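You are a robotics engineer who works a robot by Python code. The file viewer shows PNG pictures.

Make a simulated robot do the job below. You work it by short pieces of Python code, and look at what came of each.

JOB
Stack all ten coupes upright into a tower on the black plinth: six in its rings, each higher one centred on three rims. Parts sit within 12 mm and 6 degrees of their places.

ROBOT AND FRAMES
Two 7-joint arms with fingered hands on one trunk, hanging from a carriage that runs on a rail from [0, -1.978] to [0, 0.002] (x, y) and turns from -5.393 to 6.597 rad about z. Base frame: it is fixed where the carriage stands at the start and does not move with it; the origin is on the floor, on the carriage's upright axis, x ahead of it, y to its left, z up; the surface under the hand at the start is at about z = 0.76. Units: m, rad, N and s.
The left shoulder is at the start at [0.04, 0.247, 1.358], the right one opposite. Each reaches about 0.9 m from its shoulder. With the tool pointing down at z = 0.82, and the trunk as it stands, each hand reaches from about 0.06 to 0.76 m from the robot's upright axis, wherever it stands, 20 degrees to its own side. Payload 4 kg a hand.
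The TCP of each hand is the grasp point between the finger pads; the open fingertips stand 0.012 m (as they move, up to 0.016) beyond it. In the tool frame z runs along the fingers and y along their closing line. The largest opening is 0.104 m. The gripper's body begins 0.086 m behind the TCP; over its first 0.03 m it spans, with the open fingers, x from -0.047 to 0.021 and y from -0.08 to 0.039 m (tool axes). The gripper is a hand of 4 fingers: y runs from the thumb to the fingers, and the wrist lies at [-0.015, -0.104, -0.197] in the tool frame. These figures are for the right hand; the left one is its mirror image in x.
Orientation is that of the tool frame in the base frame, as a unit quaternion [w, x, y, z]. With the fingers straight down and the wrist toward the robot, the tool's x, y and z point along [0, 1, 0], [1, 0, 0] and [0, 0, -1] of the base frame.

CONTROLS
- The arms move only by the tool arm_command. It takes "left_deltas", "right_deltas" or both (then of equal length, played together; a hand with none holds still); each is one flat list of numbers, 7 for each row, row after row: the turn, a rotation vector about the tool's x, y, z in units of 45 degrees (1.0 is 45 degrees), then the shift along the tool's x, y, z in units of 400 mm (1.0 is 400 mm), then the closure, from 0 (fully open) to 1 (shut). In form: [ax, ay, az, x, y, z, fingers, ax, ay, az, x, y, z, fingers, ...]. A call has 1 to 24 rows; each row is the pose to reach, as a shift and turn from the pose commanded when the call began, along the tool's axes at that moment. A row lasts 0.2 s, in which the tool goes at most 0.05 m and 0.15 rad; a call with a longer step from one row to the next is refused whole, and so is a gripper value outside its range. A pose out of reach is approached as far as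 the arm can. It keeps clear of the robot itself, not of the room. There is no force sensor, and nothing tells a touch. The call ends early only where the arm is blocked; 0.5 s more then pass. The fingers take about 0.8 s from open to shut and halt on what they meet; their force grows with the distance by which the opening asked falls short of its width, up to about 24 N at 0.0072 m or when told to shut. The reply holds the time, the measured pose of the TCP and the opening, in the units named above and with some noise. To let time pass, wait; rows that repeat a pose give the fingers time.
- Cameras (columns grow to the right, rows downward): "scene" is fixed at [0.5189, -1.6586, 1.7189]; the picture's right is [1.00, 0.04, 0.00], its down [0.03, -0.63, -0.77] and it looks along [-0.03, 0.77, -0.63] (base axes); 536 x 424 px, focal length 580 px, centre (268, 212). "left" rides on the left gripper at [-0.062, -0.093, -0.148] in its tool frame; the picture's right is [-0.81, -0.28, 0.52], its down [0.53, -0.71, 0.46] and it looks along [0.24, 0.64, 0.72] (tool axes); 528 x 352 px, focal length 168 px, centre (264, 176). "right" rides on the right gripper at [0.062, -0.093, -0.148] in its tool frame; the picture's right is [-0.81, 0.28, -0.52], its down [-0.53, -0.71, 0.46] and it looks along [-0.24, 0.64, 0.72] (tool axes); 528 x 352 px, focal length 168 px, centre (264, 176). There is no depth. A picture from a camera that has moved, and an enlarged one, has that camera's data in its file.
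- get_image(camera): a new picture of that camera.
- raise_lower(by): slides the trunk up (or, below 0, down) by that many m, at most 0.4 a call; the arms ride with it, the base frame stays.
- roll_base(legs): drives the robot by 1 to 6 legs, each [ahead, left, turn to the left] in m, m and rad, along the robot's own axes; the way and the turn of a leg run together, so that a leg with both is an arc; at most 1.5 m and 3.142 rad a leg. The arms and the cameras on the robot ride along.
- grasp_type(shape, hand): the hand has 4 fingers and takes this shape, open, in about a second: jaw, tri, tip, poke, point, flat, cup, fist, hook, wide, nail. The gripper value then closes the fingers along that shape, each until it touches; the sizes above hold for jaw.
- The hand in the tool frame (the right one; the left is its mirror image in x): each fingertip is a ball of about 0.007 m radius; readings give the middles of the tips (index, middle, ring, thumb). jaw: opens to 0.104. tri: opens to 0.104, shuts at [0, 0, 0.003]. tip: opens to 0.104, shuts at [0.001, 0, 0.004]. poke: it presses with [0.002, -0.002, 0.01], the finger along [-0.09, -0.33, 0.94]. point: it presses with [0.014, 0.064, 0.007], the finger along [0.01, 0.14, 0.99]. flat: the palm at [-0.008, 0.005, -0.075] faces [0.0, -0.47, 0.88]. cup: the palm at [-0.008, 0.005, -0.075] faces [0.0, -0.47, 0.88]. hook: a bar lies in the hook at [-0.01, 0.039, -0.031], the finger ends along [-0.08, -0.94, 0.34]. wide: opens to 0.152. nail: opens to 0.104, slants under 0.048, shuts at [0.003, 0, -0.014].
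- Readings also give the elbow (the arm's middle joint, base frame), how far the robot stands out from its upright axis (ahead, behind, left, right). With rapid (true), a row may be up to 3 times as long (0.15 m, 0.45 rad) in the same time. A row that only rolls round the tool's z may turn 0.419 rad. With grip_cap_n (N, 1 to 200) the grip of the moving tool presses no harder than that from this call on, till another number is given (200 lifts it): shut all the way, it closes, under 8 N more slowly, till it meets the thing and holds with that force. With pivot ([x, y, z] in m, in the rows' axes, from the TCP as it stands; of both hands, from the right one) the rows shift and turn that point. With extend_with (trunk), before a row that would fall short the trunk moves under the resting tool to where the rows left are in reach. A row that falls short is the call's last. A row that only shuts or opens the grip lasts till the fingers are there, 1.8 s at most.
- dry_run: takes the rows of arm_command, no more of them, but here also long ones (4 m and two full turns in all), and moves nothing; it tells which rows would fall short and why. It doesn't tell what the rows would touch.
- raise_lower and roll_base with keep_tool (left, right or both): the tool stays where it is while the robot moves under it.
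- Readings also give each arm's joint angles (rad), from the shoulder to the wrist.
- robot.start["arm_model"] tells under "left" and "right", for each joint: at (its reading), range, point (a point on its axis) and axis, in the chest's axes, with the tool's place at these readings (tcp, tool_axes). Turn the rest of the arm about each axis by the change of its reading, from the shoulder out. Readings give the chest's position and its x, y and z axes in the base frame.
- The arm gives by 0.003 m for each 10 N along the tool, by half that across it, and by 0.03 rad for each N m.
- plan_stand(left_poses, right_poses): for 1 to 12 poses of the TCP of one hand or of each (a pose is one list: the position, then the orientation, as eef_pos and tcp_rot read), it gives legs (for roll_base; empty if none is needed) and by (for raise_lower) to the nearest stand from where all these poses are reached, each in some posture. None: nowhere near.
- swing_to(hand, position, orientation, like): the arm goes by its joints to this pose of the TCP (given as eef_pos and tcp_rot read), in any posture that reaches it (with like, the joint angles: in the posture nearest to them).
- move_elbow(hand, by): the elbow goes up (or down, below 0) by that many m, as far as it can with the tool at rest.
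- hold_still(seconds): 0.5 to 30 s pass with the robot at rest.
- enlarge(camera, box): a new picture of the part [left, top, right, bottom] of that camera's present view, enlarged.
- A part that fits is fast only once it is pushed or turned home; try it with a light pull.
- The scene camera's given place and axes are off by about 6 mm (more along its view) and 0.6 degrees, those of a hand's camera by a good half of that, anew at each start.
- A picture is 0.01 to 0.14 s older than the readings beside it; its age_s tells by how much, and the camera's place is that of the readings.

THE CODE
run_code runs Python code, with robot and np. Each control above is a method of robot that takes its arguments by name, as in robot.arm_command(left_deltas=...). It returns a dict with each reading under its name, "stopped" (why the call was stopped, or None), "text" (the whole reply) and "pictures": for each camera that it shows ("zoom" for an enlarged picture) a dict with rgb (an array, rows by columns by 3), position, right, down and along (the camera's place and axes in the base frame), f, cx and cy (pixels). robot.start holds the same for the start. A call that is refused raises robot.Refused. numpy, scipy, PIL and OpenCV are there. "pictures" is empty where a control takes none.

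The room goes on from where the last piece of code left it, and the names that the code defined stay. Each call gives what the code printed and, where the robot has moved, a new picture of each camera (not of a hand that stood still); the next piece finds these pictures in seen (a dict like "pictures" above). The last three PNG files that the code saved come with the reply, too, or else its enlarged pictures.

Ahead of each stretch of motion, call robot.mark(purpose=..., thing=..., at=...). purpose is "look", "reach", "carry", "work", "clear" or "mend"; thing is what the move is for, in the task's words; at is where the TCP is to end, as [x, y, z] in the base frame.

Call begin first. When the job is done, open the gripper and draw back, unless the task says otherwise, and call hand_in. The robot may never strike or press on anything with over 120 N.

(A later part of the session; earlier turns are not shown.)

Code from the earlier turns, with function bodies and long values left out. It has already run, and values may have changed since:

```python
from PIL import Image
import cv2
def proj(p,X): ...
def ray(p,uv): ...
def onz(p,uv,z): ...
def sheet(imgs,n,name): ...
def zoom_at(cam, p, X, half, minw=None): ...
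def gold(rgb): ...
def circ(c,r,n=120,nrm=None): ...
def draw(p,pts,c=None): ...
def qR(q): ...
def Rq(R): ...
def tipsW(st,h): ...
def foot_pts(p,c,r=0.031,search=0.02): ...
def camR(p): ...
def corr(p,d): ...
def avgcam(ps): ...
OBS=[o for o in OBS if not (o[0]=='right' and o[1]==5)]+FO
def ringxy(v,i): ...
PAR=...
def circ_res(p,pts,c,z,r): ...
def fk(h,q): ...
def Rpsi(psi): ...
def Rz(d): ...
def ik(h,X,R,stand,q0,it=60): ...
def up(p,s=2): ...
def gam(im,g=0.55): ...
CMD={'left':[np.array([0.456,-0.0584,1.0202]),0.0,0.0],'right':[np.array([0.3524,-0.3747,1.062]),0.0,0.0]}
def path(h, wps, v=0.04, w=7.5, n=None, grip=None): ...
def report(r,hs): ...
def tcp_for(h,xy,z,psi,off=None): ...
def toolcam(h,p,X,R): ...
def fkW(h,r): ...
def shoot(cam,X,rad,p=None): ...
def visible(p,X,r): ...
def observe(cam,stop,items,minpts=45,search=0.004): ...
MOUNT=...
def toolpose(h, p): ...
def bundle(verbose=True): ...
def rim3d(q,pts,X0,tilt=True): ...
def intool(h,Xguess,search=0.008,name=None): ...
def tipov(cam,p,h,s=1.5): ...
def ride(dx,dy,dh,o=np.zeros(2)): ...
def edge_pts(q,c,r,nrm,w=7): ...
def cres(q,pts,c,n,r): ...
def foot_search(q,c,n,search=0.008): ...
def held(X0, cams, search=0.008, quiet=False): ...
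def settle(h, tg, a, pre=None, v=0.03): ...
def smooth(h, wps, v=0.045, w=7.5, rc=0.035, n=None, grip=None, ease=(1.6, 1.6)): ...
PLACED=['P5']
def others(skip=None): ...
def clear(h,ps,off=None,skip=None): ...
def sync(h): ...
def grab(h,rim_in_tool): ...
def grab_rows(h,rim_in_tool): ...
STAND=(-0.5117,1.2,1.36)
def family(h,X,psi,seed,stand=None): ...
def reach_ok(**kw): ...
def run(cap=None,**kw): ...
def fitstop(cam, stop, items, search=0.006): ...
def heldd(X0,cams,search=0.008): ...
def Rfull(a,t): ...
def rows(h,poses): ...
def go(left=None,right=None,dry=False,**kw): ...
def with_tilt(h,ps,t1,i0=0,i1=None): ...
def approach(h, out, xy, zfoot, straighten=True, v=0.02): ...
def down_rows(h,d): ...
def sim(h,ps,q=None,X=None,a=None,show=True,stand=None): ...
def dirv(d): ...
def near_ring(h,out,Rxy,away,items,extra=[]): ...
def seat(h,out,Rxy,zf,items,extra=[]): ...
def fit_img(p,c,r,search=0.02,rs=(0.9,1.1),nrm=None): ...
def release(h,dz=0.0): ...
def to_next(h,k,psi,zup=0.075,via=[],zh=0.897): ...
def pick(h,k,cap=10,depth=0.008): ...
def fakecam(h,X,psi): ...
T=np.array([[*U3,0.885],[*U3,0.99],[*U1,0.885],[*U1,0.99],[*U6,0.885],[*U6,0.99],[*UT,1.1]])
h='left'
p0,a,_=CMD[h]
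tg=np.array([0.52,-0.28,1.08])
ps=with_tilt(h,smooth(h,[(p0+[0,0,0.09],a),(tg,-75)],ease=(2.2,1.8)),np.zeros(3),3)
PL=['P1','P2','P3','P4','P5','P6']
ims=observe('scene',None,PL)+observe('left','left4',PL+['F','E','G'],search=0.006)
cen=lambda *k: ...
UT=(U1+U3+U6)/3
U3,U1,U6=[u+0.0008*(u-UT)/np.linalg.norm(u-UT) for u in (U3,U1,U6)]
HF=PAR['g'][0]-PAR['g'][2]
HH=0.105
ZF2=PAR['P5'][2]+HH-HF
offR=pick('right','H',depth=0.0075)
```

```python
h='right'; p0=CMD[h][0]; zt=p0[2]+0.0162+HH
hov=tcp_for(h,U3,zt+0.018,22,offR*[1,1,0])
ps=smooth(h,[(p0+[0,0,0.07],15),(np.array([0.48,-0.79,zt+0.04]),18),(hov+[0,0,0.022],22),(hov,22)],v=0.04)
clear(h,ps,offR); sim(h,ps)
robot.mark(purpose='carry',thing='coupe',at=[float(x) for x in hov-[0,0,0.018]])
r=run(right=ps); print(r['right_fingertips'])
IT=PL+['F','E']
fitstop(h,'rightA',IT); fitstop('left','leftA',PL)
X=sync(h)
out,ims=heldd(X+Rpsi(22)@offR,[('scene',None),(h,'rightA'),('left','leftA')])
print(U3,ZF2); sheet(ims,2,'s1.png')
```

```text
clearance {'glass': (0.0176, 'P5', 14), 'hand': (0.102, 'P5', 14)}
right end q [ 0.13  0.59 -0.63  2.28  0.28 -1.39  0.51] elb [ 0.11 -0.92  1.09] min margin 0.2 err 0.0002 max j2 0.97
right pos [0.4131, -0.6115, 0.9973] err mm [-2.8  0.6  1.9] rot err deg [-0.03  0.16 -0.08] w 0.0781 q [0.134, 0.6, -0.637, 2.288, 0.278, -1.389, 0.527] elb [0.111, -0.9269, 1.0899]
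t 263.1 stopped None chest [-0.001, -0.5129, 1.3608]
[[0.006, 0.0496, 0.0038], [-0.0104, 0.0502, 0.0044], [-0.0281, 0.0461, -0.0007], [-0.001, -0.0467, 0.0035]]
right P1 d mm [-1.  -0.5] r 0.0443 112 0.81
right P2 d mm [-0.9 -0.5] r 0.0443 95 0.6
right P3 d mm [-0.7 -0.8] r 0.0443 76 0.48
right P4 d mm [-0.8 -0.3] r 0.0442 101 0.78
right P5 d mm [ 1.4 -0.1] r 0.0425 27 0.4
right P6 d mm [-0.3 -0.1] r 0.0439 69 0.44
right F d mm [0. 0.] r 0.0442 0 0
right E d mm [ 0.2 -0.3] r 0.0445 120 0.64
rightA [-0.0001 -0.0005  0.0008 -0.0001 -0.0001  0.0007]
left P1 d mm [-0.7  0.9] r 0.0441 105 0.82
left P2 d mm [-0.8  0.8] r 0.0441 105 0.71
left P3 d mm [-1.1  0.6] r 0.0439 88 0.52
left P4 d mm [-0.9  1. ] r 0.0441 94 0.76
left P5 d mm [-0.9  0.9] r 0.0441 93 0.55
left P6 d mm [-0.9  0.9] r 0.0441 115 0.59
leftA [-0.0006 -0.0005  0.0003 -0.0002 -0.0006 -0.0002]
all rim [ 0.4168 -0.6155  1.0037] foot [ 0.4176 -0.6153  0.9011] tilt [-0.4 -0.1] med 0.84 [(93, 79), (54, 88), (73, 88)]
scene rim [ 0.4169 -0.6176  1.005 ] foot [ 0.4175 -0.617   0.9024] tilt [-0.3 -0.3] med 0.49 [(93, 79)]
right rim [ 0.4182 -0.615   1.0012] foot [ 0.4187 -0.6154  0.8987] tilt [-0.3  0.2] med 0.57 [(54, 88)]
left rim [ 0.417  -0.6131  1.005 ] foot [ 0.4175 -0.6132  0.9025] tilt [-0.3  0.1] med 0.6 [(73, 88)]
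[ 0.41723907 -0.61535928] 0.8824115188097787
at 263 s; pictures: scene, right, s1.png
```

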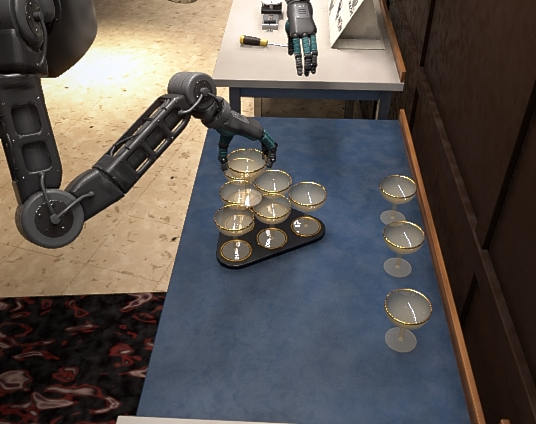

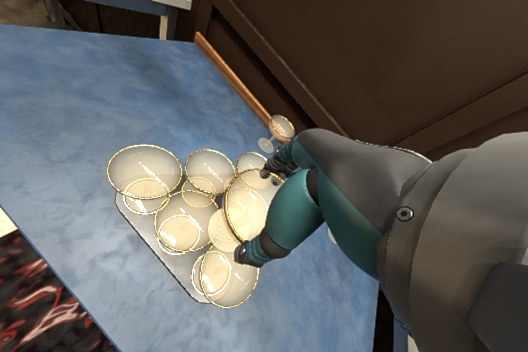

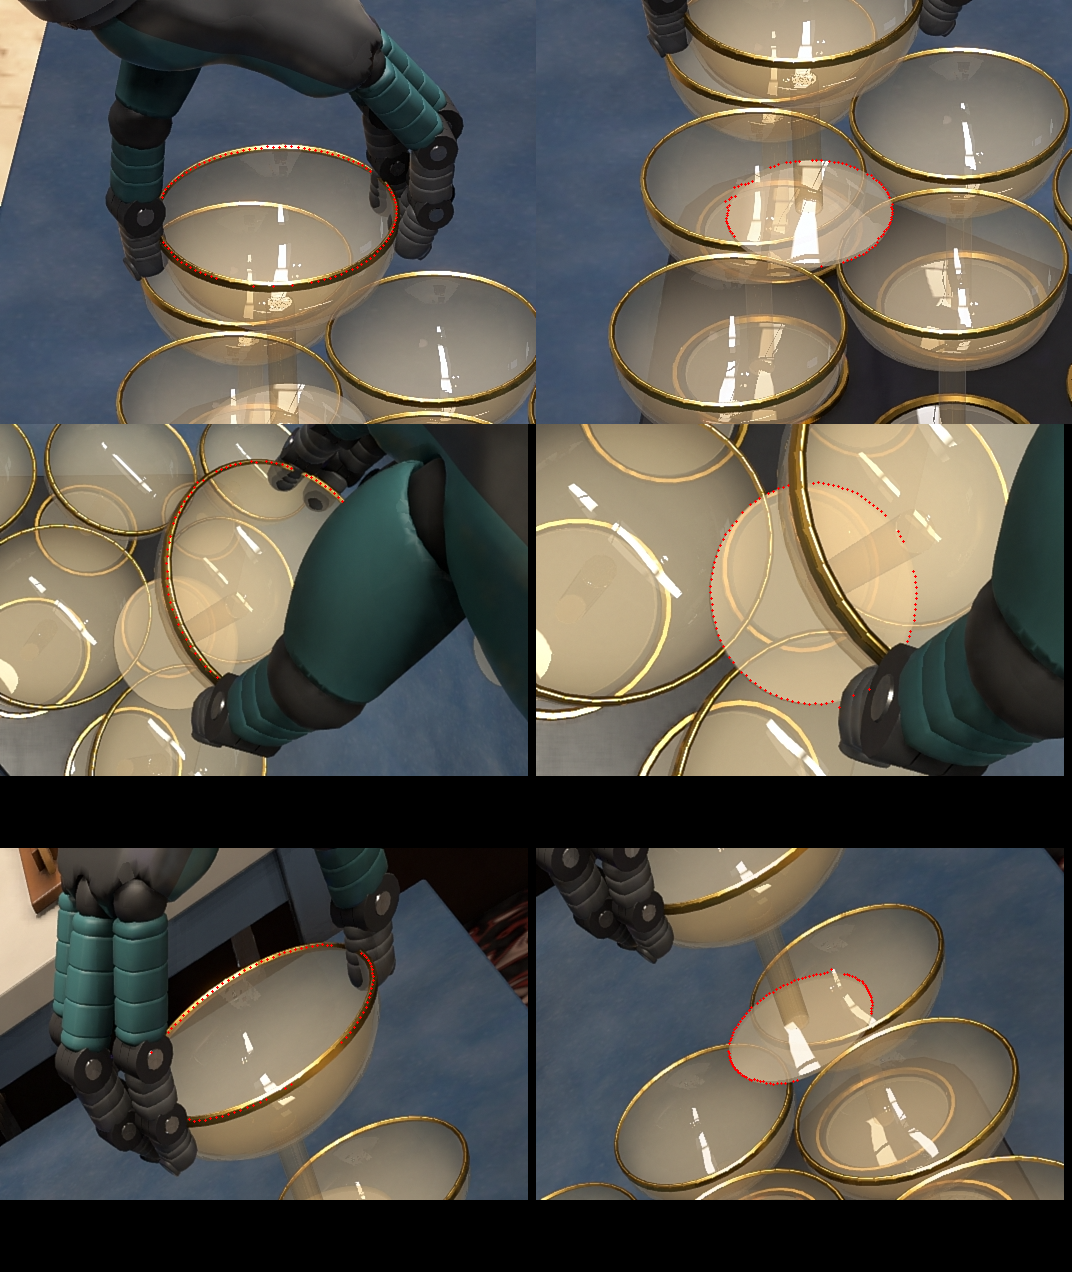

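```python
def lower_to(h,out,xy,zf,gap,items,other,straighten=True,v=0.008):
    ps=approach(h,out['all'],xy,zf+gap,straighten=straighten,v=v)
    r=run(**{h:ps})
    fitstop(h,h+'A',items); sync(h)
    out,ims=heldd(np.r_[xy,zf+gap+HF],[('scene',None),(h,h+'A')]+other,search=0.005)
    print('foot to go mm',((np.r_[xy,zf]-out['all'][1])*1000).round(1)); sheet(ims,2,'s1.png'); return out
IT=['P1','P2','P3','P4','P6','E']
out=lower_to('right',out,U3,ZF2,0.003,IT,[('left','leftA')],straighten=False)
```

```text
right pos [0.414, -0.612, 0.9816] err mm [0.6 0.3 0.3] rot err deg [ 0.13  0.19 -0.08] w 0.078 q [0.113, 0.606, -0.644, 2.258, 0.26, -1.342, 0.524] elb [0.1028, -0.9264, 1.0833]
t 264.3 stopped None chest [-0.001, -0.513, 1.3608]
right P1 d mm [ 1.2 -0.1] r 0.0442 111 0.82
right P2 d mm [ 1.3 -0.1] r 0.0442 94 0.62
right P3 d mm [ 1.4 -0.3] r 0.0442 71 0.49
right P4 d mm [ 1.4 -0. ] r 0.0443 102 0.78
right P6 d mm [1.9 0.1] r 0.044 66 0.45
right E d mm [ 2.3 -0.1] r 0.0445 118 0.65
rightA [-0.0009  0.0006 -0.0008 -0.0003 -0.0005 -0.    ]
all rim [ 0.418  -0.6163  0.9877] foot [ 0.4187 -0.6158  0.8852] tilt [-0.4 -0.2] med 0.93 [(85, 83), (50, 85), (80, 89)]
scene rim [ 0.4181 -0.6182  0.9891] foot [ 0.4187 -0.6177  0.8865] tilt [-0.3 -0.3] med 0.73 [(85, 83)]
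right rim [ 0.4186 -0.6162  0.9865] foot [ 0.4194 -0.6158  0.8839] tilt [-0.4 -0.2] med 0.68 [(50, 85)]
left rim [ 0.4179 -0.6162  0.9876] foot [ 0.418  -0.6163  0.8851] tilt [-0.1  0. ] med 0.51 [(80, 89)]
foot to go mm [-1.4  0.5 -2.8]
at 264 s; pictures: scene, right, s1.png
```

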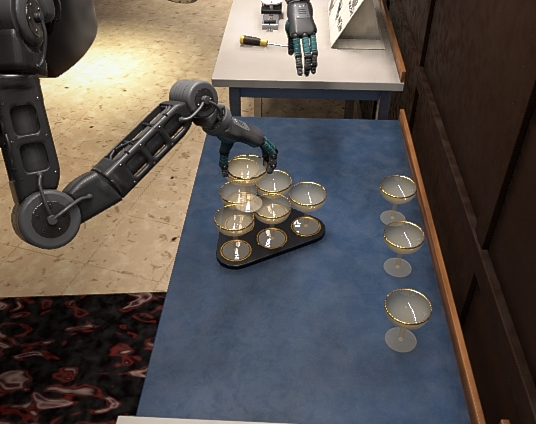

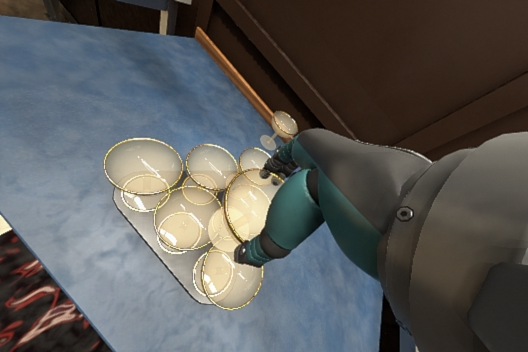

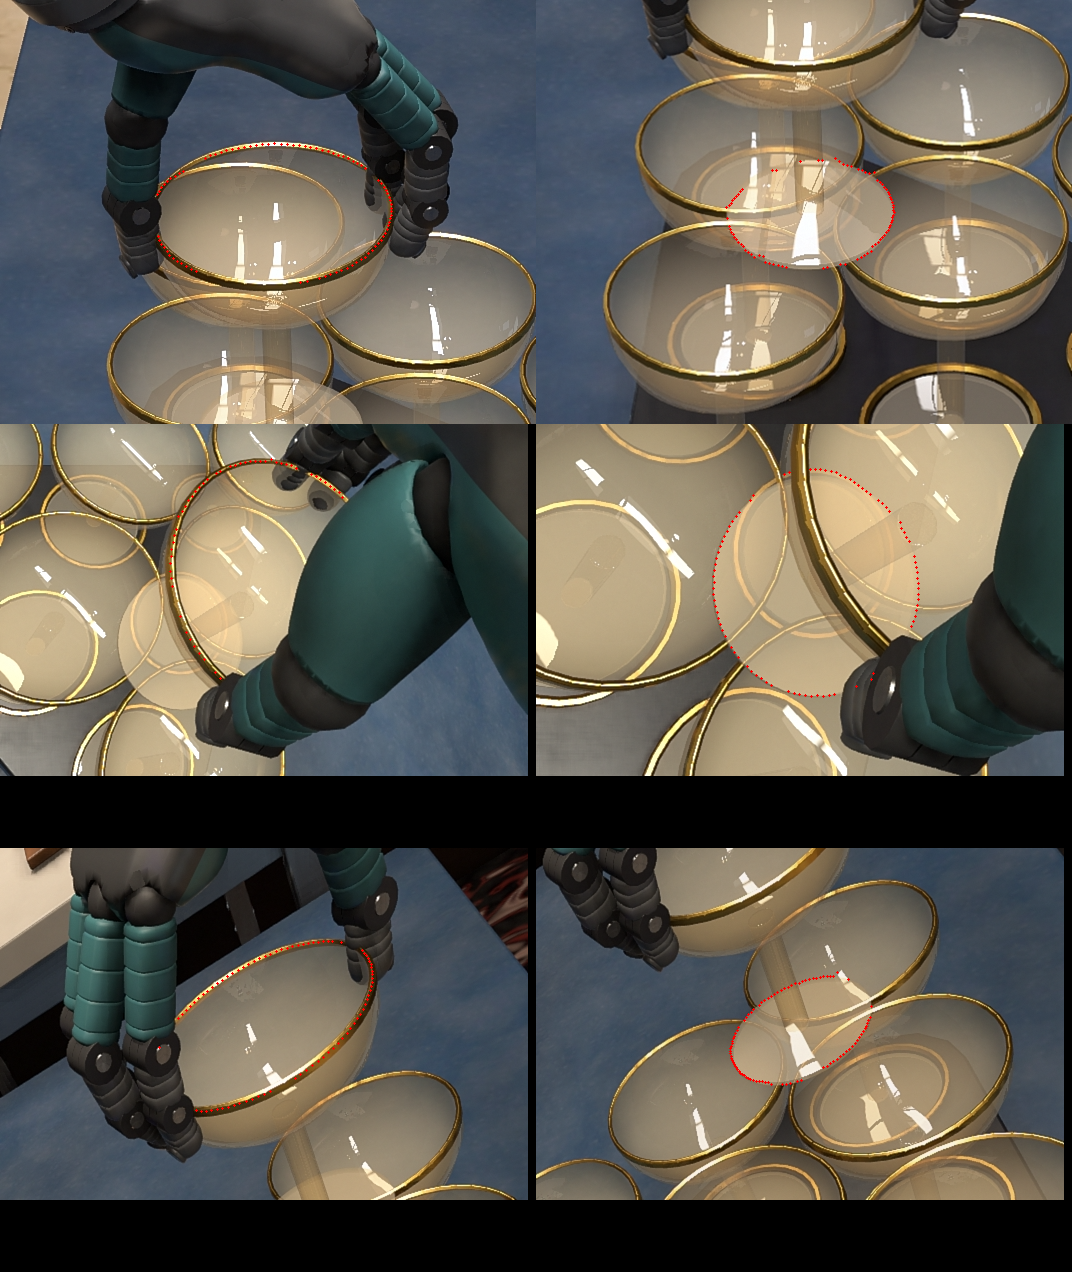

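```python
h='right'; p0,a,g=CMD[h]; d=np.array([-0.0006,0,-0.0028])
r=run(right=[(p0+d*f,a,g) for f in (0.6,1)])
fitstop(h,h+'A',IT); sync(h)
out,ims=heldd(np.r_[U3,ZF2+HF],[('scene',None),(h,h+'A'),('left','leftA')],search=0.005)
print('foot to go mm',((np.r_[U3,ZF2]-out['all'][1])*1000).round(1))
def check(keys):
    n0=len(OBS); ims=observe('scene',None,keys); del OBS[n0:]; return ims
check(['P2','P3','P5']); sheet([ims[1],ims[5]],2,'s1.png')
```

```text
right pos [0.4141, -0.6123, 0.9789] err mm [-2.3  0.6  1. ] rot err deg [-0.03  0.16 -0.08] w 0.0775 q [0.112, 0.606, -0.646, 2.255, 0.257, -1.337, 0.524] elb [0.1028, -0.9264, 1.0833]
t 265.0 stopped None chest [-0.001, -0.513, 1.3608]
right P1 d mm [-1.  -0.3] r 0.0442 110 0.83
right P2 d mm [-1.1 -0.2] r 0.0441 78 0.55
right P3 d mm [-0.7 -0. ] r 0.0441 71 0.51
right P4 d mm [-1.1 -0.1] r 0.0441 102 0.78
right P6 d mm [-0.8  0.2] r 0.0438 74 0.5
right E d mm [-1.2  0.1] r 0.0443 112 0.65
rightA [ 0.0004 -0.0005  0.0001 -0.0002  0.0003  0.0007]
all rim [ 0.4179 -0.616   0.9859] foot [ 0.4188 -0.6156  0.8833] tilt [-0.5 -0.2] med 0.87 [(85, 87), (55, 84), (78, 87)]
scene rim [ 0.4179 -0.6177  0.9871] foot [ 0.4187 -0.6172  0.8845] tilt [-0.4 -0.3] med 0.81 [(85, 87)]
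right rim [ 0.4184 -0.6161  0.9848] foot [ 0.4194 -0.6154  0.8822] tilt [-0.6 -0.4] med 0.67 [(55, 84)]
left rim [ 0.4178 -0.6162  0.9856] foot [ 0.4181 -0.6162  0.883 ] tilt [-0.1  0. ] med 0.47 [(78, 87)]
foot to go mm [-1.6  0.2 -0.9]
scene P2 d mm [-0.1  0.9] r 0.044 75 0.57
scene P3 d mm [0.1 0.5] r 0.0441 98 0.69
scene P5 d mm [-0.   0.3] r 0.0441 86 0.59
at 265 s; pictures: scene, s1.png
```

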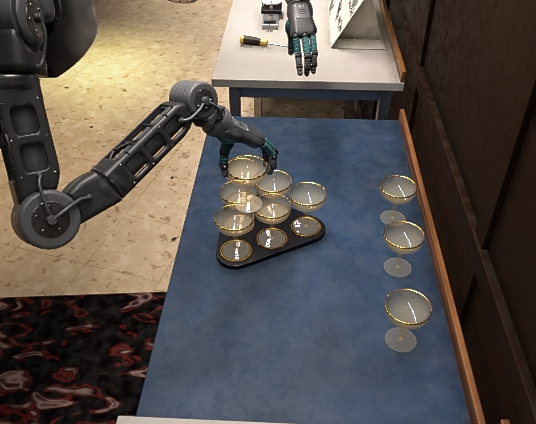

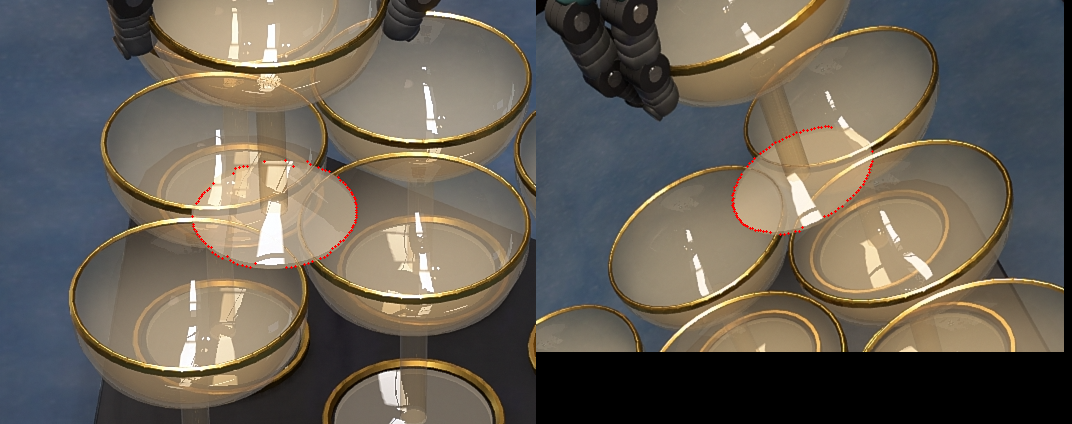

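```python
release('right')
out,ims=heldd(np.r_[U3,ZF2+HF],[('scene',None),('right','rightA'),('left','leftA')],search=0.005)
PAR['Q3']=out['all'][0].copy(); PLACED.append('Q3'); print('H',PAR['Q3'][2]-PAR['P5'][2])
check(['P2','P3','P5']); sheet([ims[0],ims[1],ims[4],ims[5]],2,'s1.png')
p0,a,_=CMD['right']
def chain(S2,Xmid,psimid,psis):
    q=sim('right',[(p0+[0,0,0.07],a),(Xmid,psimid)],show=False)
    p,R,pts,_=fk('right',q); X=Rz(S2[1])@p+[0,S2[0],S2[2]]; ps=psimid+S2[1]-STAND[1]; print(S2,'after roll',X.round(3),ps)
    G,F,E=[PAR[k] for k in 'GFE']; pg,pf,pe,pt=psis
    legs=[[([*G,0.95],pg),([*G,0.856],pg)],
      [([*G,0.93],pg),([0.58,-0.7,1.02],30),([0.5,-0.51,1.02],45),([U1[0]+.004,U1[1]+.008,1.0],48),([*U1,0.978],48)],
      [([*U1,1.05],48),([*F,1.0],pf),([*F,0.856],pf)],
      [([*F,0.95],pf),([0.66,-0.6,1.02],70),([U6[0]+.01,U6[1],1.0],85),([*U6,0.978],85)],
      [([*U6,1.05],85),([*E,1.0],pe),([*E,0.856],pe)],
      [([*E,0.95],pe),([0.62,-0.55,1.12],60),([*UT,1.12],pt),([*UT,1.083],pt),([*UT,1.16],pt)]]
    for L in legs:
        q=sim('right',L,q=q,X=X,a=ps,stand=S2); X,ps=L[-1]
for S2 in ((-0.52,23,1.361),(-0.512,21,1.361),(-0.53,25,1.361)):
    chain(S2,np.array([0.5,-1.03,1.05]),-10,(10,25,28,75))
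```

```text
right pos [0.4142, -0.6123, 0.9791] err mm [-1.   0.7  1. ] rot err deg [ 0.13  0.19 -0.08] w 0.1021 q [0.112, 0.606, -0.646, 2.255, 0.257, -1.337, 0.524] elb [0.1028, -0.9264, 1.0833]
t 266.4 stopped None chest [-0.001, -0.513, 1.3608]
[[0.0062, 0.0592, 0.0037], [-0.0117, 0.0585, 0.0037], [-0.029, 0.0592, 0.0002], [0.0006, -0.0601, 0.0021]]
all rim [ 0.4178 -0.6157  0.9853] foot [ 0.4177 -0.6158  0.8828] tilt [0.  0.1] med 0.92 [(99, 87), (53, 83), (79, 86)]
scene rim [ 0.4178 -0.616   0.9856] foot [ 0.4177 -0.6159  0.883 ] tilt [ 0.  -0.1] med 0.67 [(99, 87)]
right rim [ 0.4192 -0.6153  0.983 ] foot [ 0.4189 -0.616   0.8804] tilt [0.2 0.3] med 0.77 [(53, 83)]
left rim [ 0.4178 -0.6157  0.9852] foot [ 0.4172 -0.6161  0.8826] tilt [0.3 0.2] med 0.48 [(79, 86)]
H 0.10537525421568306
scene P2 d mm [-0.   0.9] r 0.044 78 0.57
scene P3 d mm [0.1 0.4] r 0.0441 98 0.7
scene P5 d mm [-0.   0.3] r 0.0441 86 0.59
(-0.52, 23, 1.361) after roll [ 0.657 -0.816  1.051] 11.8
right end q [ 0.28  0.78 -0.06  0.94  0.94 -0.73 -0.26] elb [ 0.31 -0.91  1.15] min margin 0.7 err 0.0 max j2 0.99
right end q [-0.09  0.76 -0.46  2.35  0.39 -1.21  0.4 ] elb [ 0.22 -0.93  1.12] min margin 0.14 err 0.0002 max j2 0.95
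right end q [ 0.5   0.58 -0.32  0.97  0.77 -0.77 -0.19] elb [ 0.35 -0.83  1.13] min margin 0.04 err 0.0 max j2 0.83
right end q [ 0.09  0.87 -0.3   1.99  1.22 -1.16 -0.62] elb [ 0.27 -0.94  1.15] min margin 0.52 err 0.0002 max j2 0.88
right end q [ 0.77  0.28 -0.5   0.68  0.56 -0.71 -0.02] elb [ 0.38 -0.71  1.15] min margin 0.43 err 0.0 max j2 0.92
right end q [ 0.21  0.95 -0.06  2.4   1.3  -1.48 -0.08] elb [ 0.3  -0.95  1.18] min margin 0.12 err 0.0 max j2 0.95
(-0.512, 21, 1.361) after roll [ 0.646 -0.83   1.051] 9.8
right end q [ 0.36  0.76 -0.1   0.88  0.95 -0.73 -0.3 ] elb [ 0.31 -0.89  1.15] min margin 0.71 err 0.0 max j2 0.99
right end q [-0.06  0.76 -0.48  2.34  0.41 -1.21  0.37] elb [ 0.21 -0.92  1.11] min margin 0.15 err 0.0002 max j2 0.96
right end q [ 0.55  0.55 -0.34  0.92  0.78 -0.77 -0.23] elb [ 0.35 -0.82  1.14] min margin 0.06 err 0.0 max j2 0.81
right end q [ 0.13  0.85 -0.33  1.97  1.23 -1.19 -0.65] elb [ 0.27 -0.93  1.14] min margin 0.55 err 0.0002 max j2 0.85
right end q [ 0.81  0.24 -0.51  0.6   0.58 -0.69 -0.07] elb [ 0.38 -0.7   1.16] min margin 0.45 err 0.0 max j2 0.89
right end q [ 0.25  0.92 -0.1   2.37  1.3  -1.5  -0.1 ] elb [ 0.29 -0.94  1.18] min margin 0.14 err 0.0 max j2 0.92
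(-0.53, 25, 1.361) after roll [ 0.667 -0.802  1.051] 13.8
right end q [ 0.21  0.8  -0.01  1.    0.93 -0.73 -0.2 ] elb [ 0.31 -0.92  1.15] min margin 0.7 err 0.0 max j2 0.98
right end q [-0.11  0.76 -0.45  2.36  0.37 -1.22  0.43] elb [ 0.23 -0.93  1.12] min margin 0.13 err 0.0002 max j2 0.94
right end q [ 0.46  0.61 -0.29  1.02  0.76 -0.78 -0.14] elb [ 0.35 -0.84  1.13] min margin 0.03 err 0.0003 max j2 0.84
right end q [ 0.05  0.89 -0.27  2.01  1.22 -1.14 -0.59] elb [ 0.28 -0.94  1.15] min margin 0.5 err 0.0002 max j2 0.9
right end q [ 0.74  0.31 -0.48  0.73  0.54 -0.73  0.02] elb [ 0.39 -0.72  1.15] min margin 0.4 err 0.0 max j2 0.94
right end q [ 0.17  0.96 -0.02  2.42  1.29 -1.47 -0.05] elb [ 0.31 -0.95  1.18] min margin 0.1 err 0.0002 max j2 0.96
at 266 s; pictures: scene, right, s1.png
```

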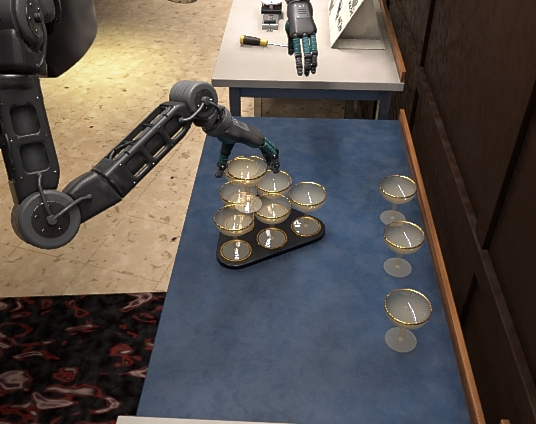

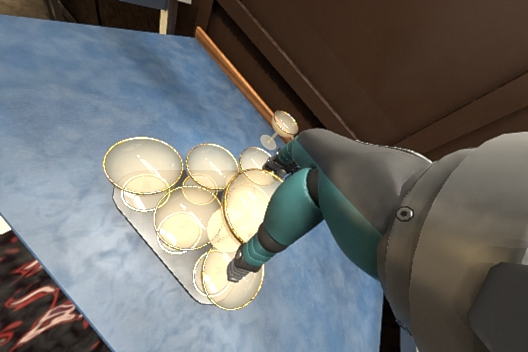

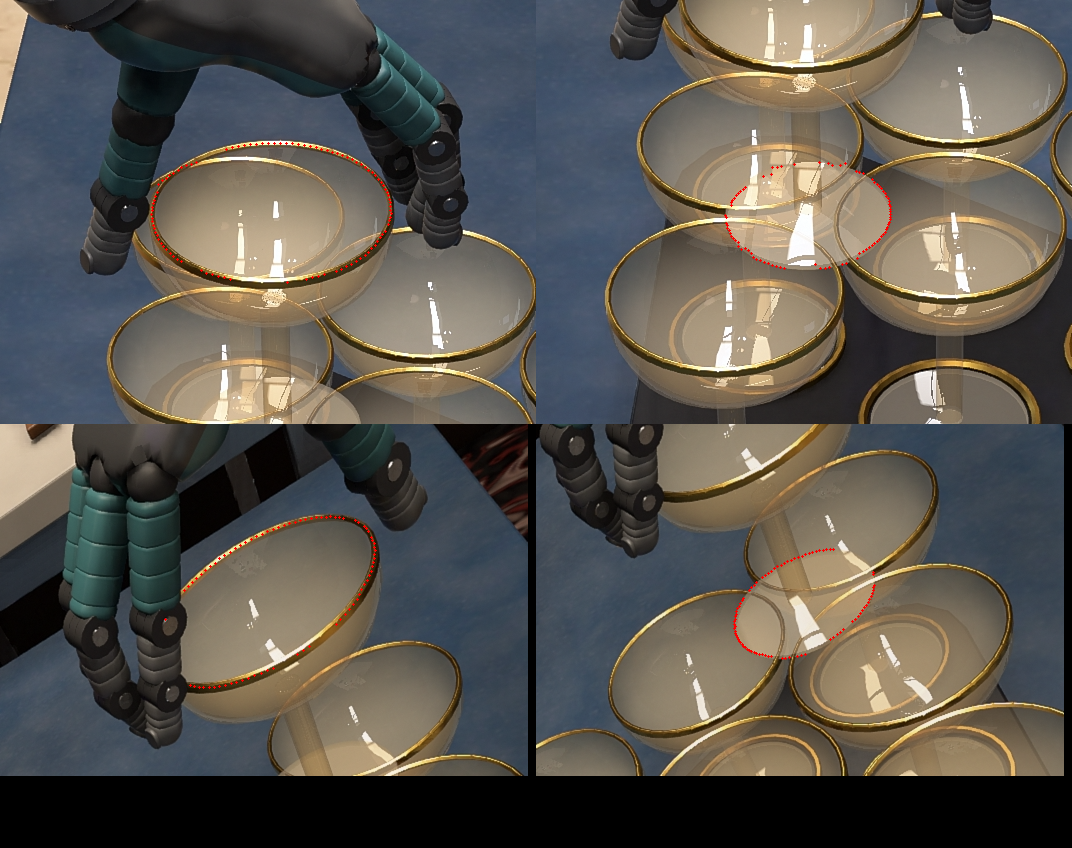

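```python
HH=0.1053; ZF2=PAR['P5'][2]+HH-HF
pr=robot.get_image(camera='right')['pictures']['right']; psn=robot.get_image(camera='scene')['pictures']['scene']; pl=robot.get_image(camera='left')['pictures']['left']
def ov(p,cam,s=2):
    q=corr(p,PAR[cam]); im=gam(up(p,s),0.5).copy()
    for (x,z),c in (((0.84,0.76),(255,0,0)),((0.86,0.76),(0,255,0)),((0.88,0.76),(0,0,255)),((0.9,0.76),(255,255,0))):
        X=np.array([[x,y,z] for y in np.arange(-1.1,0,0.02)]); X=X[(X-q['position'])@q['along']>0.05]
        for u in proj(q,X)*s: cv2.circle(im,(int(u[0]),int(u[1])),1,c,-1)
    return im
Image.fromarray(ov(psn,'scene')).save('s1.png'); Image.fromarray(ov(pl,'left',2.5)).save('s2.png'); Image.fromarray(ov(pr,'right',2.5)).save('s3.png')
```

```text
at 266 s; pictures: s1.png, s2.png, s3.png
```

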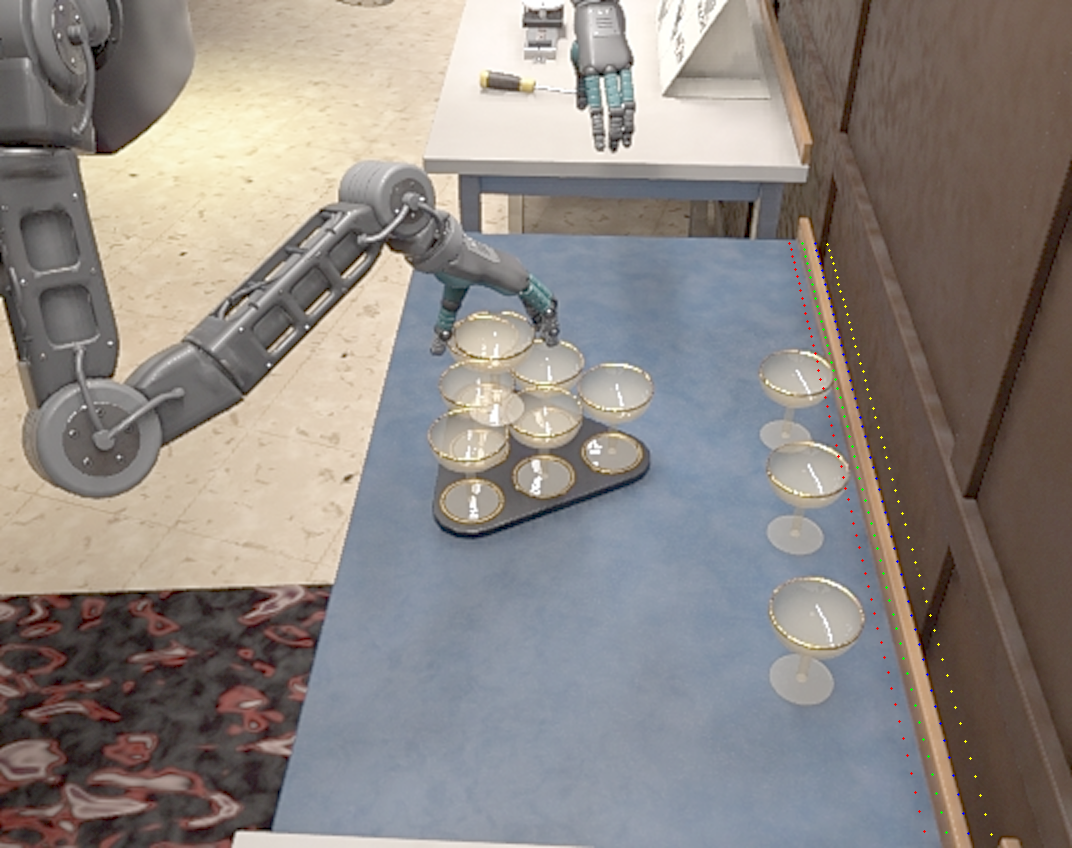

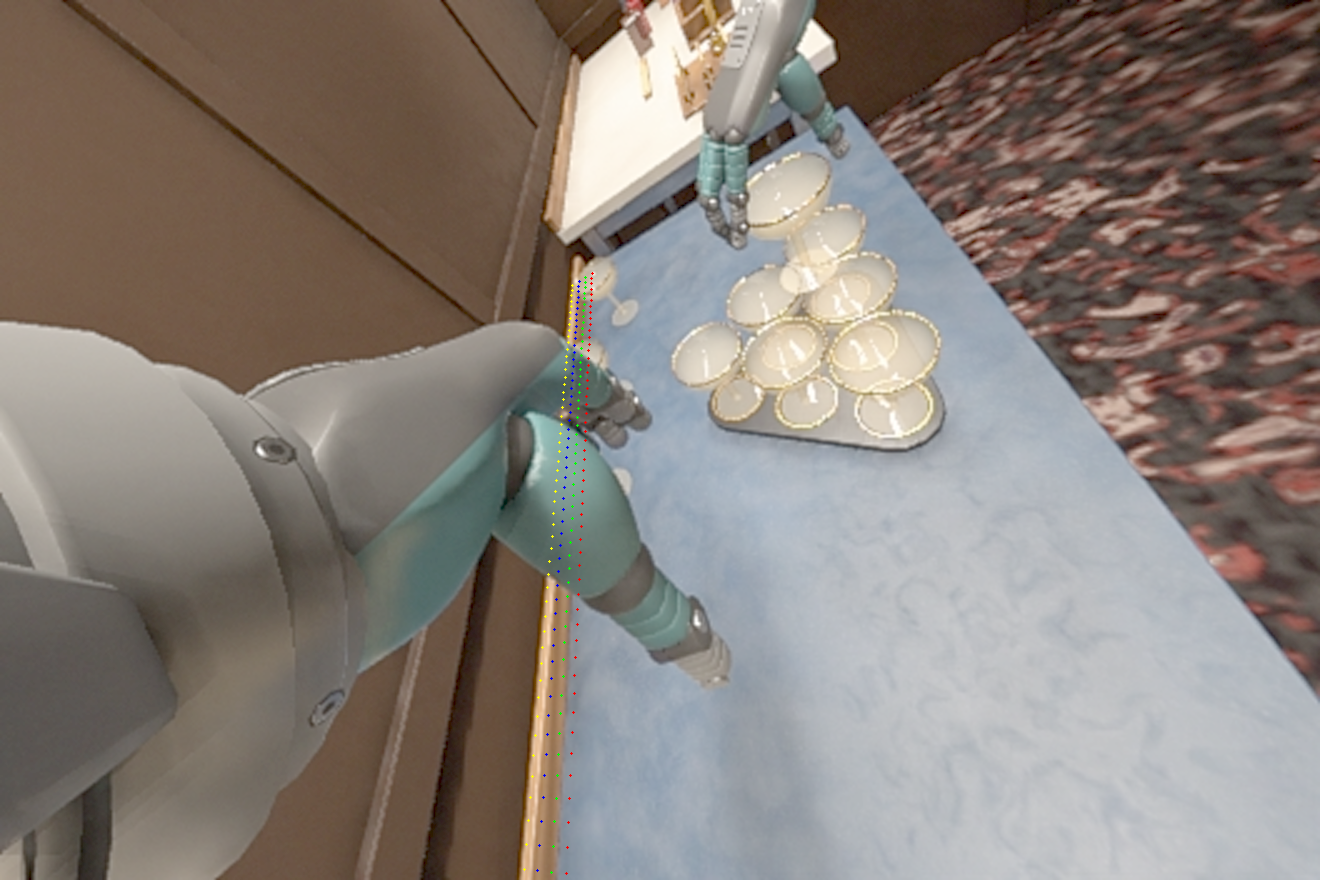

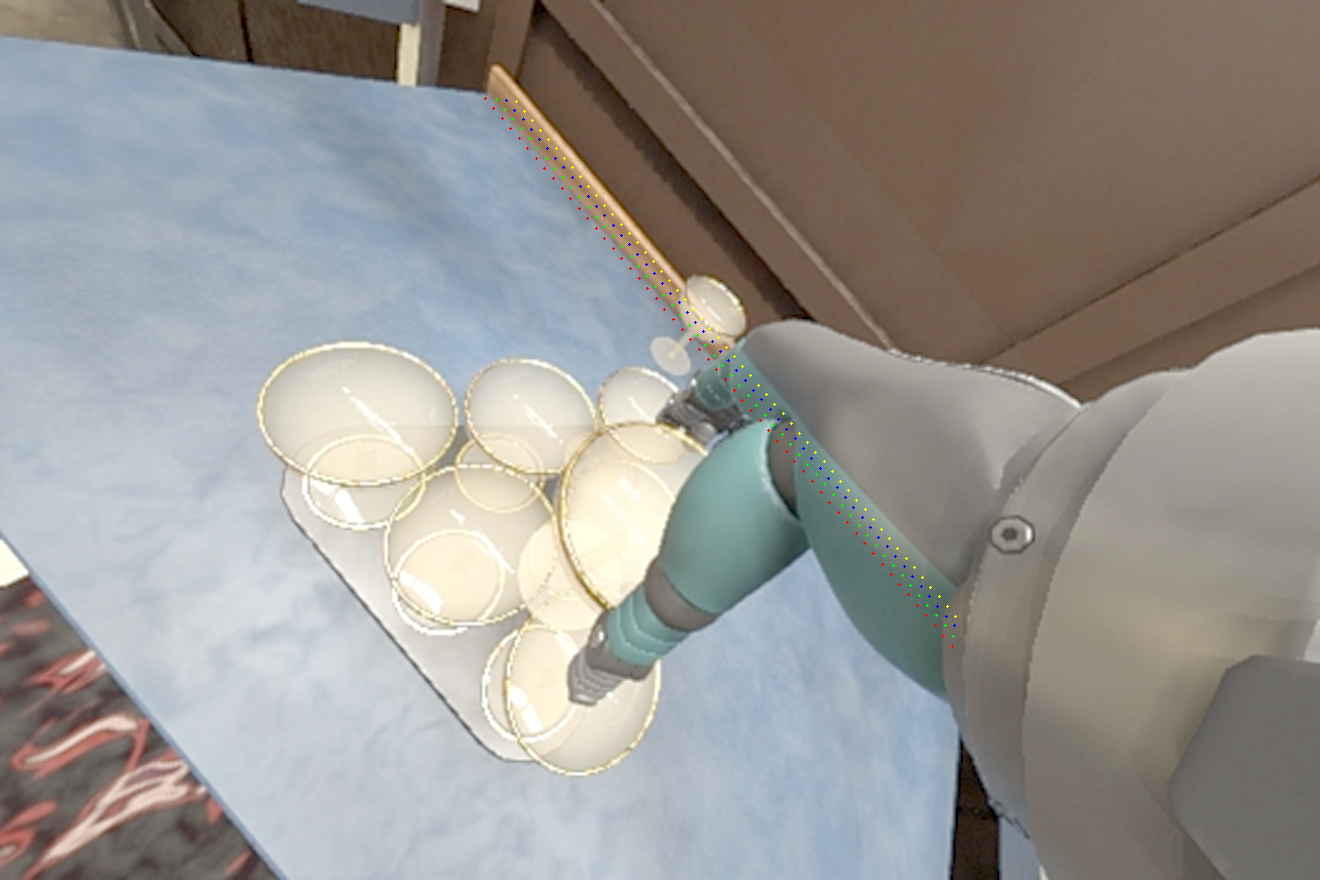

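```python
A_=[];b_=[]
for cam,p,uv in (('scene',psn,(450,155)),('right',pr,(296,66)),('left',pl,(160,280))):
    q=corr(p,PAR[cam]); d=ray(q,uv)[0]; n=np.array([d[2],-d[0]]); n/=np.linalg.norm(n); A_.append(n); b_.append(n@q['position'][[0,2]])
xz=np.linalg.lstsq(np.array(A_),np.array(b_),rcond=None)[0]; print('wall rail x,z',xz,np.array(A_)@xz-b_)
h='right'; p0,a,_=CMD[h]; O=np.array([0,-0.512]); TH=21.5
tgG=tcp_for(h,PAR['G'],0.96,15); pre=np.r_[Rz(-TH)[:2,:2]@(tgG[:2]-O)+O,0.97]; print(pre)
ps=smooth(h,[(p0+[0,0,0.075],a),(pre,15-TH)],ease=(2.4,1.8)); clear(h,ps[2:]); sim(h,ps)
robot.mark(purpose='reach',thing='coupe',at=[float(x) for x in tcp_for(h,PAR['G'],0.856,15)])
r=run(right=ps)
r=robot.roll_base(legs=[[0,0,float(np.radians(TH))]]); LAST=r; print(r['text'])
```

```text
wall rail x,z [0.88787857 0.95182359] [-0.0003699  -0.00081974  0.00110361]
[ 0.5584201  -1.13667977  0.97      ]
clearance {'glass': (9, None), 'hand': (0.0046, 'Q3', 0)}
right end q [ 0.21  0.97 -0.02  1.22  1.06 -0.93 -0.18] elb [ 0.12 -1.03  1.19] min margin 0.15 err 0.0 max j2 1.0
right pos [0.5589, -1.136, 0.9733] err mm [0.5 0.7 3.3] rot err deg [ 0.15 -0.17  0.34] w 0.1022 q [0.213, 0.97, -0.01, 1.22, 1.058, -0.932, -0.19] elb [0.1205, -1.0242, 1.1879]
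t 270.0 stopped None chest [-0.0009, -0.513, 1.3606]
time: 271.9
left_eef_pos: [0.3973, -0.1049, 1.0795]
left_tcp_rot: [-0.001, 0.949, 0.315, 0.001]
left_gripper_width: 0.1019
left_shape: jaw
left_fingertips: [[-0.0059, 0.0596, 0.0028], [0.0116, 0.0589, 0.0039], [0.0273, 0.0593, -0.0005], [-0.0004, -0.0594, 0.0011]]
left_joint angles: [0.665, 0.819, -0.574, 1.726, 1.473, -1.4, -0.778]
left_elbow: [0.0085, 0.0063, 1.1904]
right_eef_pos: [0.7505, -0.8841, 0.9729]
right_tcp_rot: [0.001, 0.606, 0.796, 0.001]
right_gripper_width: 0.1022
right_shape: jaw
right_fingertips: [[0.0062, 0.0592, 0.0037], [-0.0117, 0.0585, 0.0037], [-0.029, 0.0592, 0.0002], [0.0006, -0.0601, 0.0021]]
right_joint angles: [0.211, 0.97, -0.01, 1.223, 1.054, -0.93, -0.187]
right_elbow: [0.3011, -0.9469, 1.1881]
trunk travel left (down, up): [-0.483, 0.28]
robot x, y, heading: [0.0024, -0.5127, 0.392]
stands out: [0.621, 0.094, 0.556, 0.689]
chest position: [0.001, -0.5105, 1.36]
chest axes: [[0.9218, 0.3877, 0.0002], [-0.3877, 0.9218, 0.0], [-0.0002, -0.0001, 1.0]]
at 272 s; pictures: scene, right, left
```

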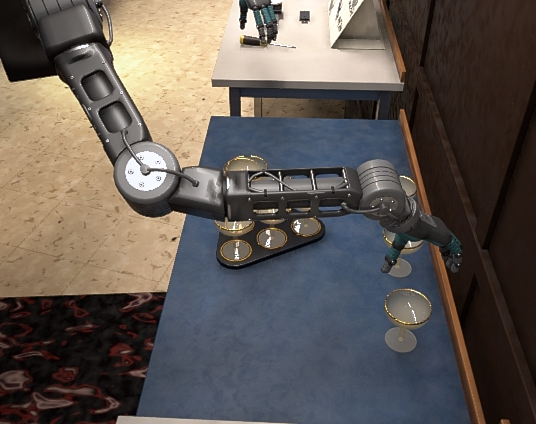

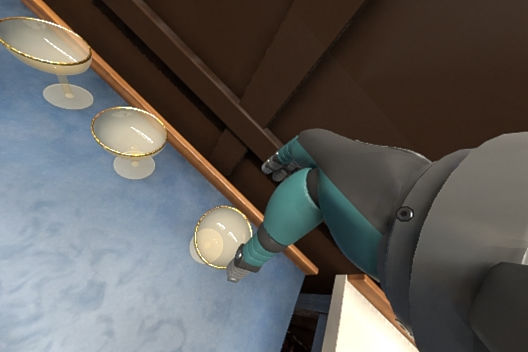

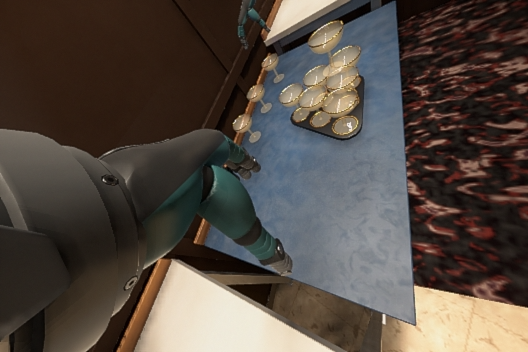

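```python
STAND=(-0.5105,22.8,1.36)
CMD['right'][1]+=21.6; CMD['left'][1]+=21.6; sync('right'); sync('left'); report(LAST,['right','left'])
h='right'; a=CMD[h][1]; tg=tcp_for(h,PAR['G'],0.897,a)
ps=smooth(h,[(tg+[0,0,0.035],a),(tg,a)],v=0.035); clear(h,ps)
r=run(right=ps)
offR=pick('right','G',depth=0.0075)
fitstop('left','leftB',PL+['Q3','F','E'])
```

```text
right pos [0.7505, -0.8841, 0.9729] err mm [-1.3  1.1 -0.4] rot err deg [ 0.02 -0.16  0.34] w 0.1022 q [0.211, 0.97, -0.01, 1.223, 1.054, -0.93, -0.187] elb [0.3011, -0.9469, 1.1881]
left pos [0.3973, -0.1049, 1.0795] err mm [-1.9 -1.3 -0.6] rot err deg [ 0.14 -0.07  0.12] w 0.1019 q [0.665, 0.819, -0.574, 1.726, 1.473, -1.4, -0.778] elb [0.0085, 0.0063, 1.1904]
t 271.9 stopped None chest [0.001, -0.5105, 1.36]
clearance {'glass': (9, None), 'hand': (0.0231, 'G', 3)}
right pos [0.7471, -0.8892, 0.8967] err mm [-1.4 -0.6 -0.3] rot err deg [ 0.02 -0.16  0.34] w 0.1022 q [0.246, 0.866, -0.054, 1.042, 1.059, -0.803, -0.328] elb [0.3049, -0.9195, 1.1604]
t 273.2 stopped None chest [0.0008, -0.5107, 1.36]
right rim in tool mm [-2.5 -0.8 31.4] world [ 0.7488 -0.8935  0.8648] tilt deg [-0.  0.] rms 0.31 70
right rim in tool mm [-2.7 -0.2 32.9] world [ 0.7495 -0.8934  0.8634] tilt deg [-0.8 -0.1] rms 0.25 70
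tcp by camera [ 0.7488 -0.8908  0.8963]
right pos [0.7457, -0.885, 0.8576] err mm [-2.1  3.5  0.3] rot err deg [ 0.02 -0.16  0.34] w 0.0803 q [0.286, 0.803, -0.079, 0.929, 1.065, -0.738, -0.41] elb [0.3103, -0.9021, 1.1515]
t 276.0 stopped None chest [0.0008, -0.5106, 1.36]
[[0.0054, 0.0448, 0.0054], [-0.0108, 0.0491, 0.0041], [-0.0282, 0.0442, -0.0001], [-0.0003, -0.0475, 0.0034]]
right rim in tool mm [-7.9 -2.1 -7.6] world [ 0.7472 -0.8939  0.8637] tilt deg [ 0. -0.] rms 0.39 58
right rim in tool mm [-7.8 -2.4 -7.8] world [ 0.7469 -0.8939  0.8639] tilt deg [ 0.2 -0.7] rms 0.33 58
tcp by camera [ 0.7472 -0.8857  0.8561]
left P1 d mm [1.5 0.9] r 0.0441 73 0.79
left P2 d mm [1.7 1. ] r 0.0441 83 0.67
left P3 d mm [1.6 1. ] r 0.0438 76 0.47
left P4 d mm [1.5 1.3] r 0.0441 73 0.67
left P5 d mm [1.5 1.6] r 0.044 78 0.48
left P6 d mm [1.3 1.7] r 0.0441 82 0.49
left Q3 d mm [1.6 1.1] r 0.0441 109 0.7
left F d mm [1.6 1.5] r 0.0446 80 0.49
left E d mm [1.7 1.4] r 0.0446 81 0.5
leftB [ 0.0005 -0.001  -0.0004  0.0005  0.0014  0.0008]
at 276 s; pictures: scene, right, s1.png
```

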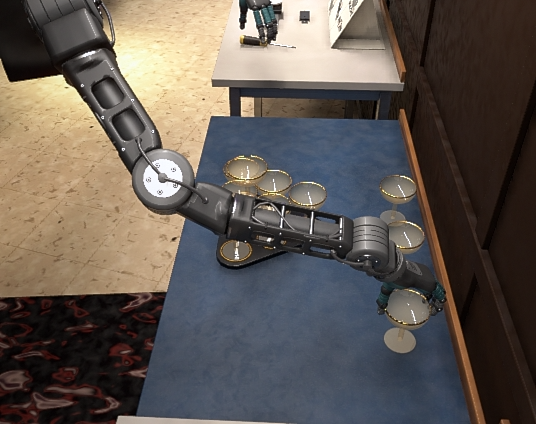

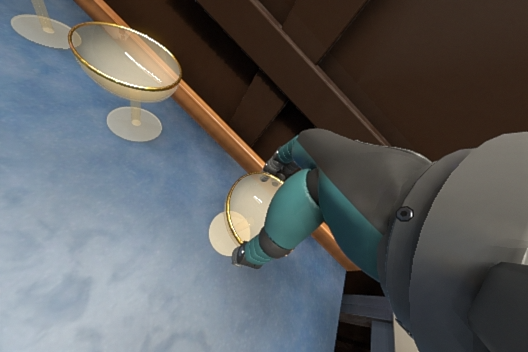

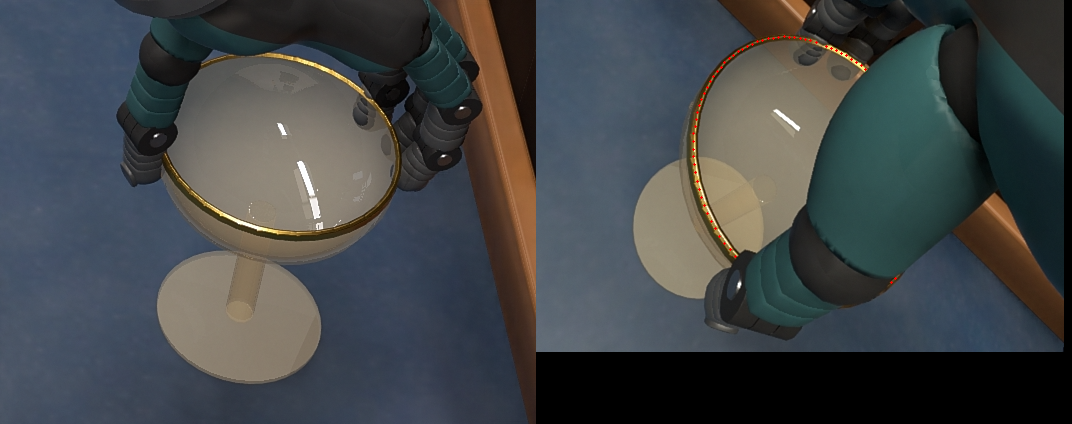

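```python
h='right'; p0,a,_=CMD[h]; zt=p0[2]+0.0162+HH
hov=tcp_for(h,U1+0.010*dirv(80),zt+0.018,40,offR*[1,1,0])
ps=smooth(h,[(p0+[0,0,0.075],a),(np.array([0.62,-0.70,zt+0.04]),25),(np.array([0.50,-0.49,zt+0.04]),38),(hov,40)],v=0.04,rc=0.05)
b=clear(h,ps,offR); sim(h,ps); print(len(ps))
assert b['glass'][0]>0.012 and b['hand'][0]>0.015
robot.mark(purpose='carry',thing='coupe',at=[float(x) for x in tcp_for(h,U1,zt,40,offR*[1,1,0])])
r=run(right=ps); print(r['right_fingertips'])
IT=['P1','P2','P4','P6','P3','Q3','E']
fitstop(h,'rightA',IT); fitstop('left','leftB',PL+['Q3'])
X=sync(h)
out,ims=heldd(X+Rpsi(40)@offR,[('scene',None),(h,'rightA'),('left','leftB')])
print(U1,ZF2); sheet(ims,2,'s1.png')
```

```text
clearance {'glass': (0.0175, 'Q3', 16), 'hand': (0.0309, 'Q3', 15)}
right end q [-0.02  0.72 -0.52  2.4   0.29 -1.35  0.57] elb [ 0.23 -0.9   1.11] min margin 0.12 err 0.0002 max j2 0.98
17
right pos [0.409, -0.4989, 0.9964] err mm [-5.8  2.8 -0.4] rot err deg [0.26 0.01 0.35] w 0.079 q [-0.03, 0.717, -0.525, 2.405, 0.274, -1.347, 0.572] elb [0.2283, -0.9013, 1.1029]
t 279.9 stopped None chest [0.0007, -0.5107, 1.36]
[[0.0054, 0.0448, 0.0054], [-0.0108, 0.0491, 0.0041], [-0.0282, 0.0442, -0.0001], [-0.0003, -0.0475, 0.0034]]
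right P1 d mm [ 0.1 -0.8] r 0.044 76 0.56
right P2 d mm [ 0.3 -0.6] r 0.0441 66 0.45
right P4 d mm [0. 0.] r 0.0442 0 0
right P6 d mm [-0.1 -1.2] r 0.0435 45 0.3
P3 not in view
right Q3 d mm [ 0.  -0.6] r 0.0441 73 0.47
right E d mm [0. 0.] r 0.0442 0 0
rightA [-0.0004 -0.0007 -0.0007  0.0001 -0.0002  0.    ]
left P1 d mm [1.4 0.8] r 0.0441 79 0.73
left P2 d mm [1.4 0.7] r 0.0439 50 0.47
left P3 d mm [1.4 1.2] r 0.0437 54 0.41
left P4 d mm [1.2 1.3] r 0.0442 53 0.52
left P5 d mm [1.5 1.6] r 0.0439 39 0.39
left P6 d mm [1.2 1.7] r 0.0441 88 0.51
left Q3 d mm [1.4 0.6] r 0.0441 58 0.4
leftB [ 0.0008 -0.0008 -0.0001  0.0008  0.0009  0.0005]
all rim [ 0.4148 -0.5069  1.0034] foot [ 0.4142 -0.5071  0.9009] tilt [0.3 0.1] med 0.75 [(89, 83), (47, 70), (49, 86)]
scene rim [ 0.4146 -0.5064  1.0033] foot [ 0.4147 -0.507   0.9008] tilt [-0.1  0.3] med 0.64 [(89, 83)]
right rim [ 0.416  -0.5065  1.0016] foot [ 0.4148 -0.507   0.8991] tilt [0.7 0.3] med 0.51 [(47, 70)]
left rim [ 0.4151 -0.5094  1.0024] foot [ 0.414  -0.5086  0.8999] tilt [ 0.6 -0.5] med 0.42 [(49, 86)]
[ 0.41658332 -0.51894302] 0.8827115188097787
at 280 s; pictures: scene, right, s1.png
```

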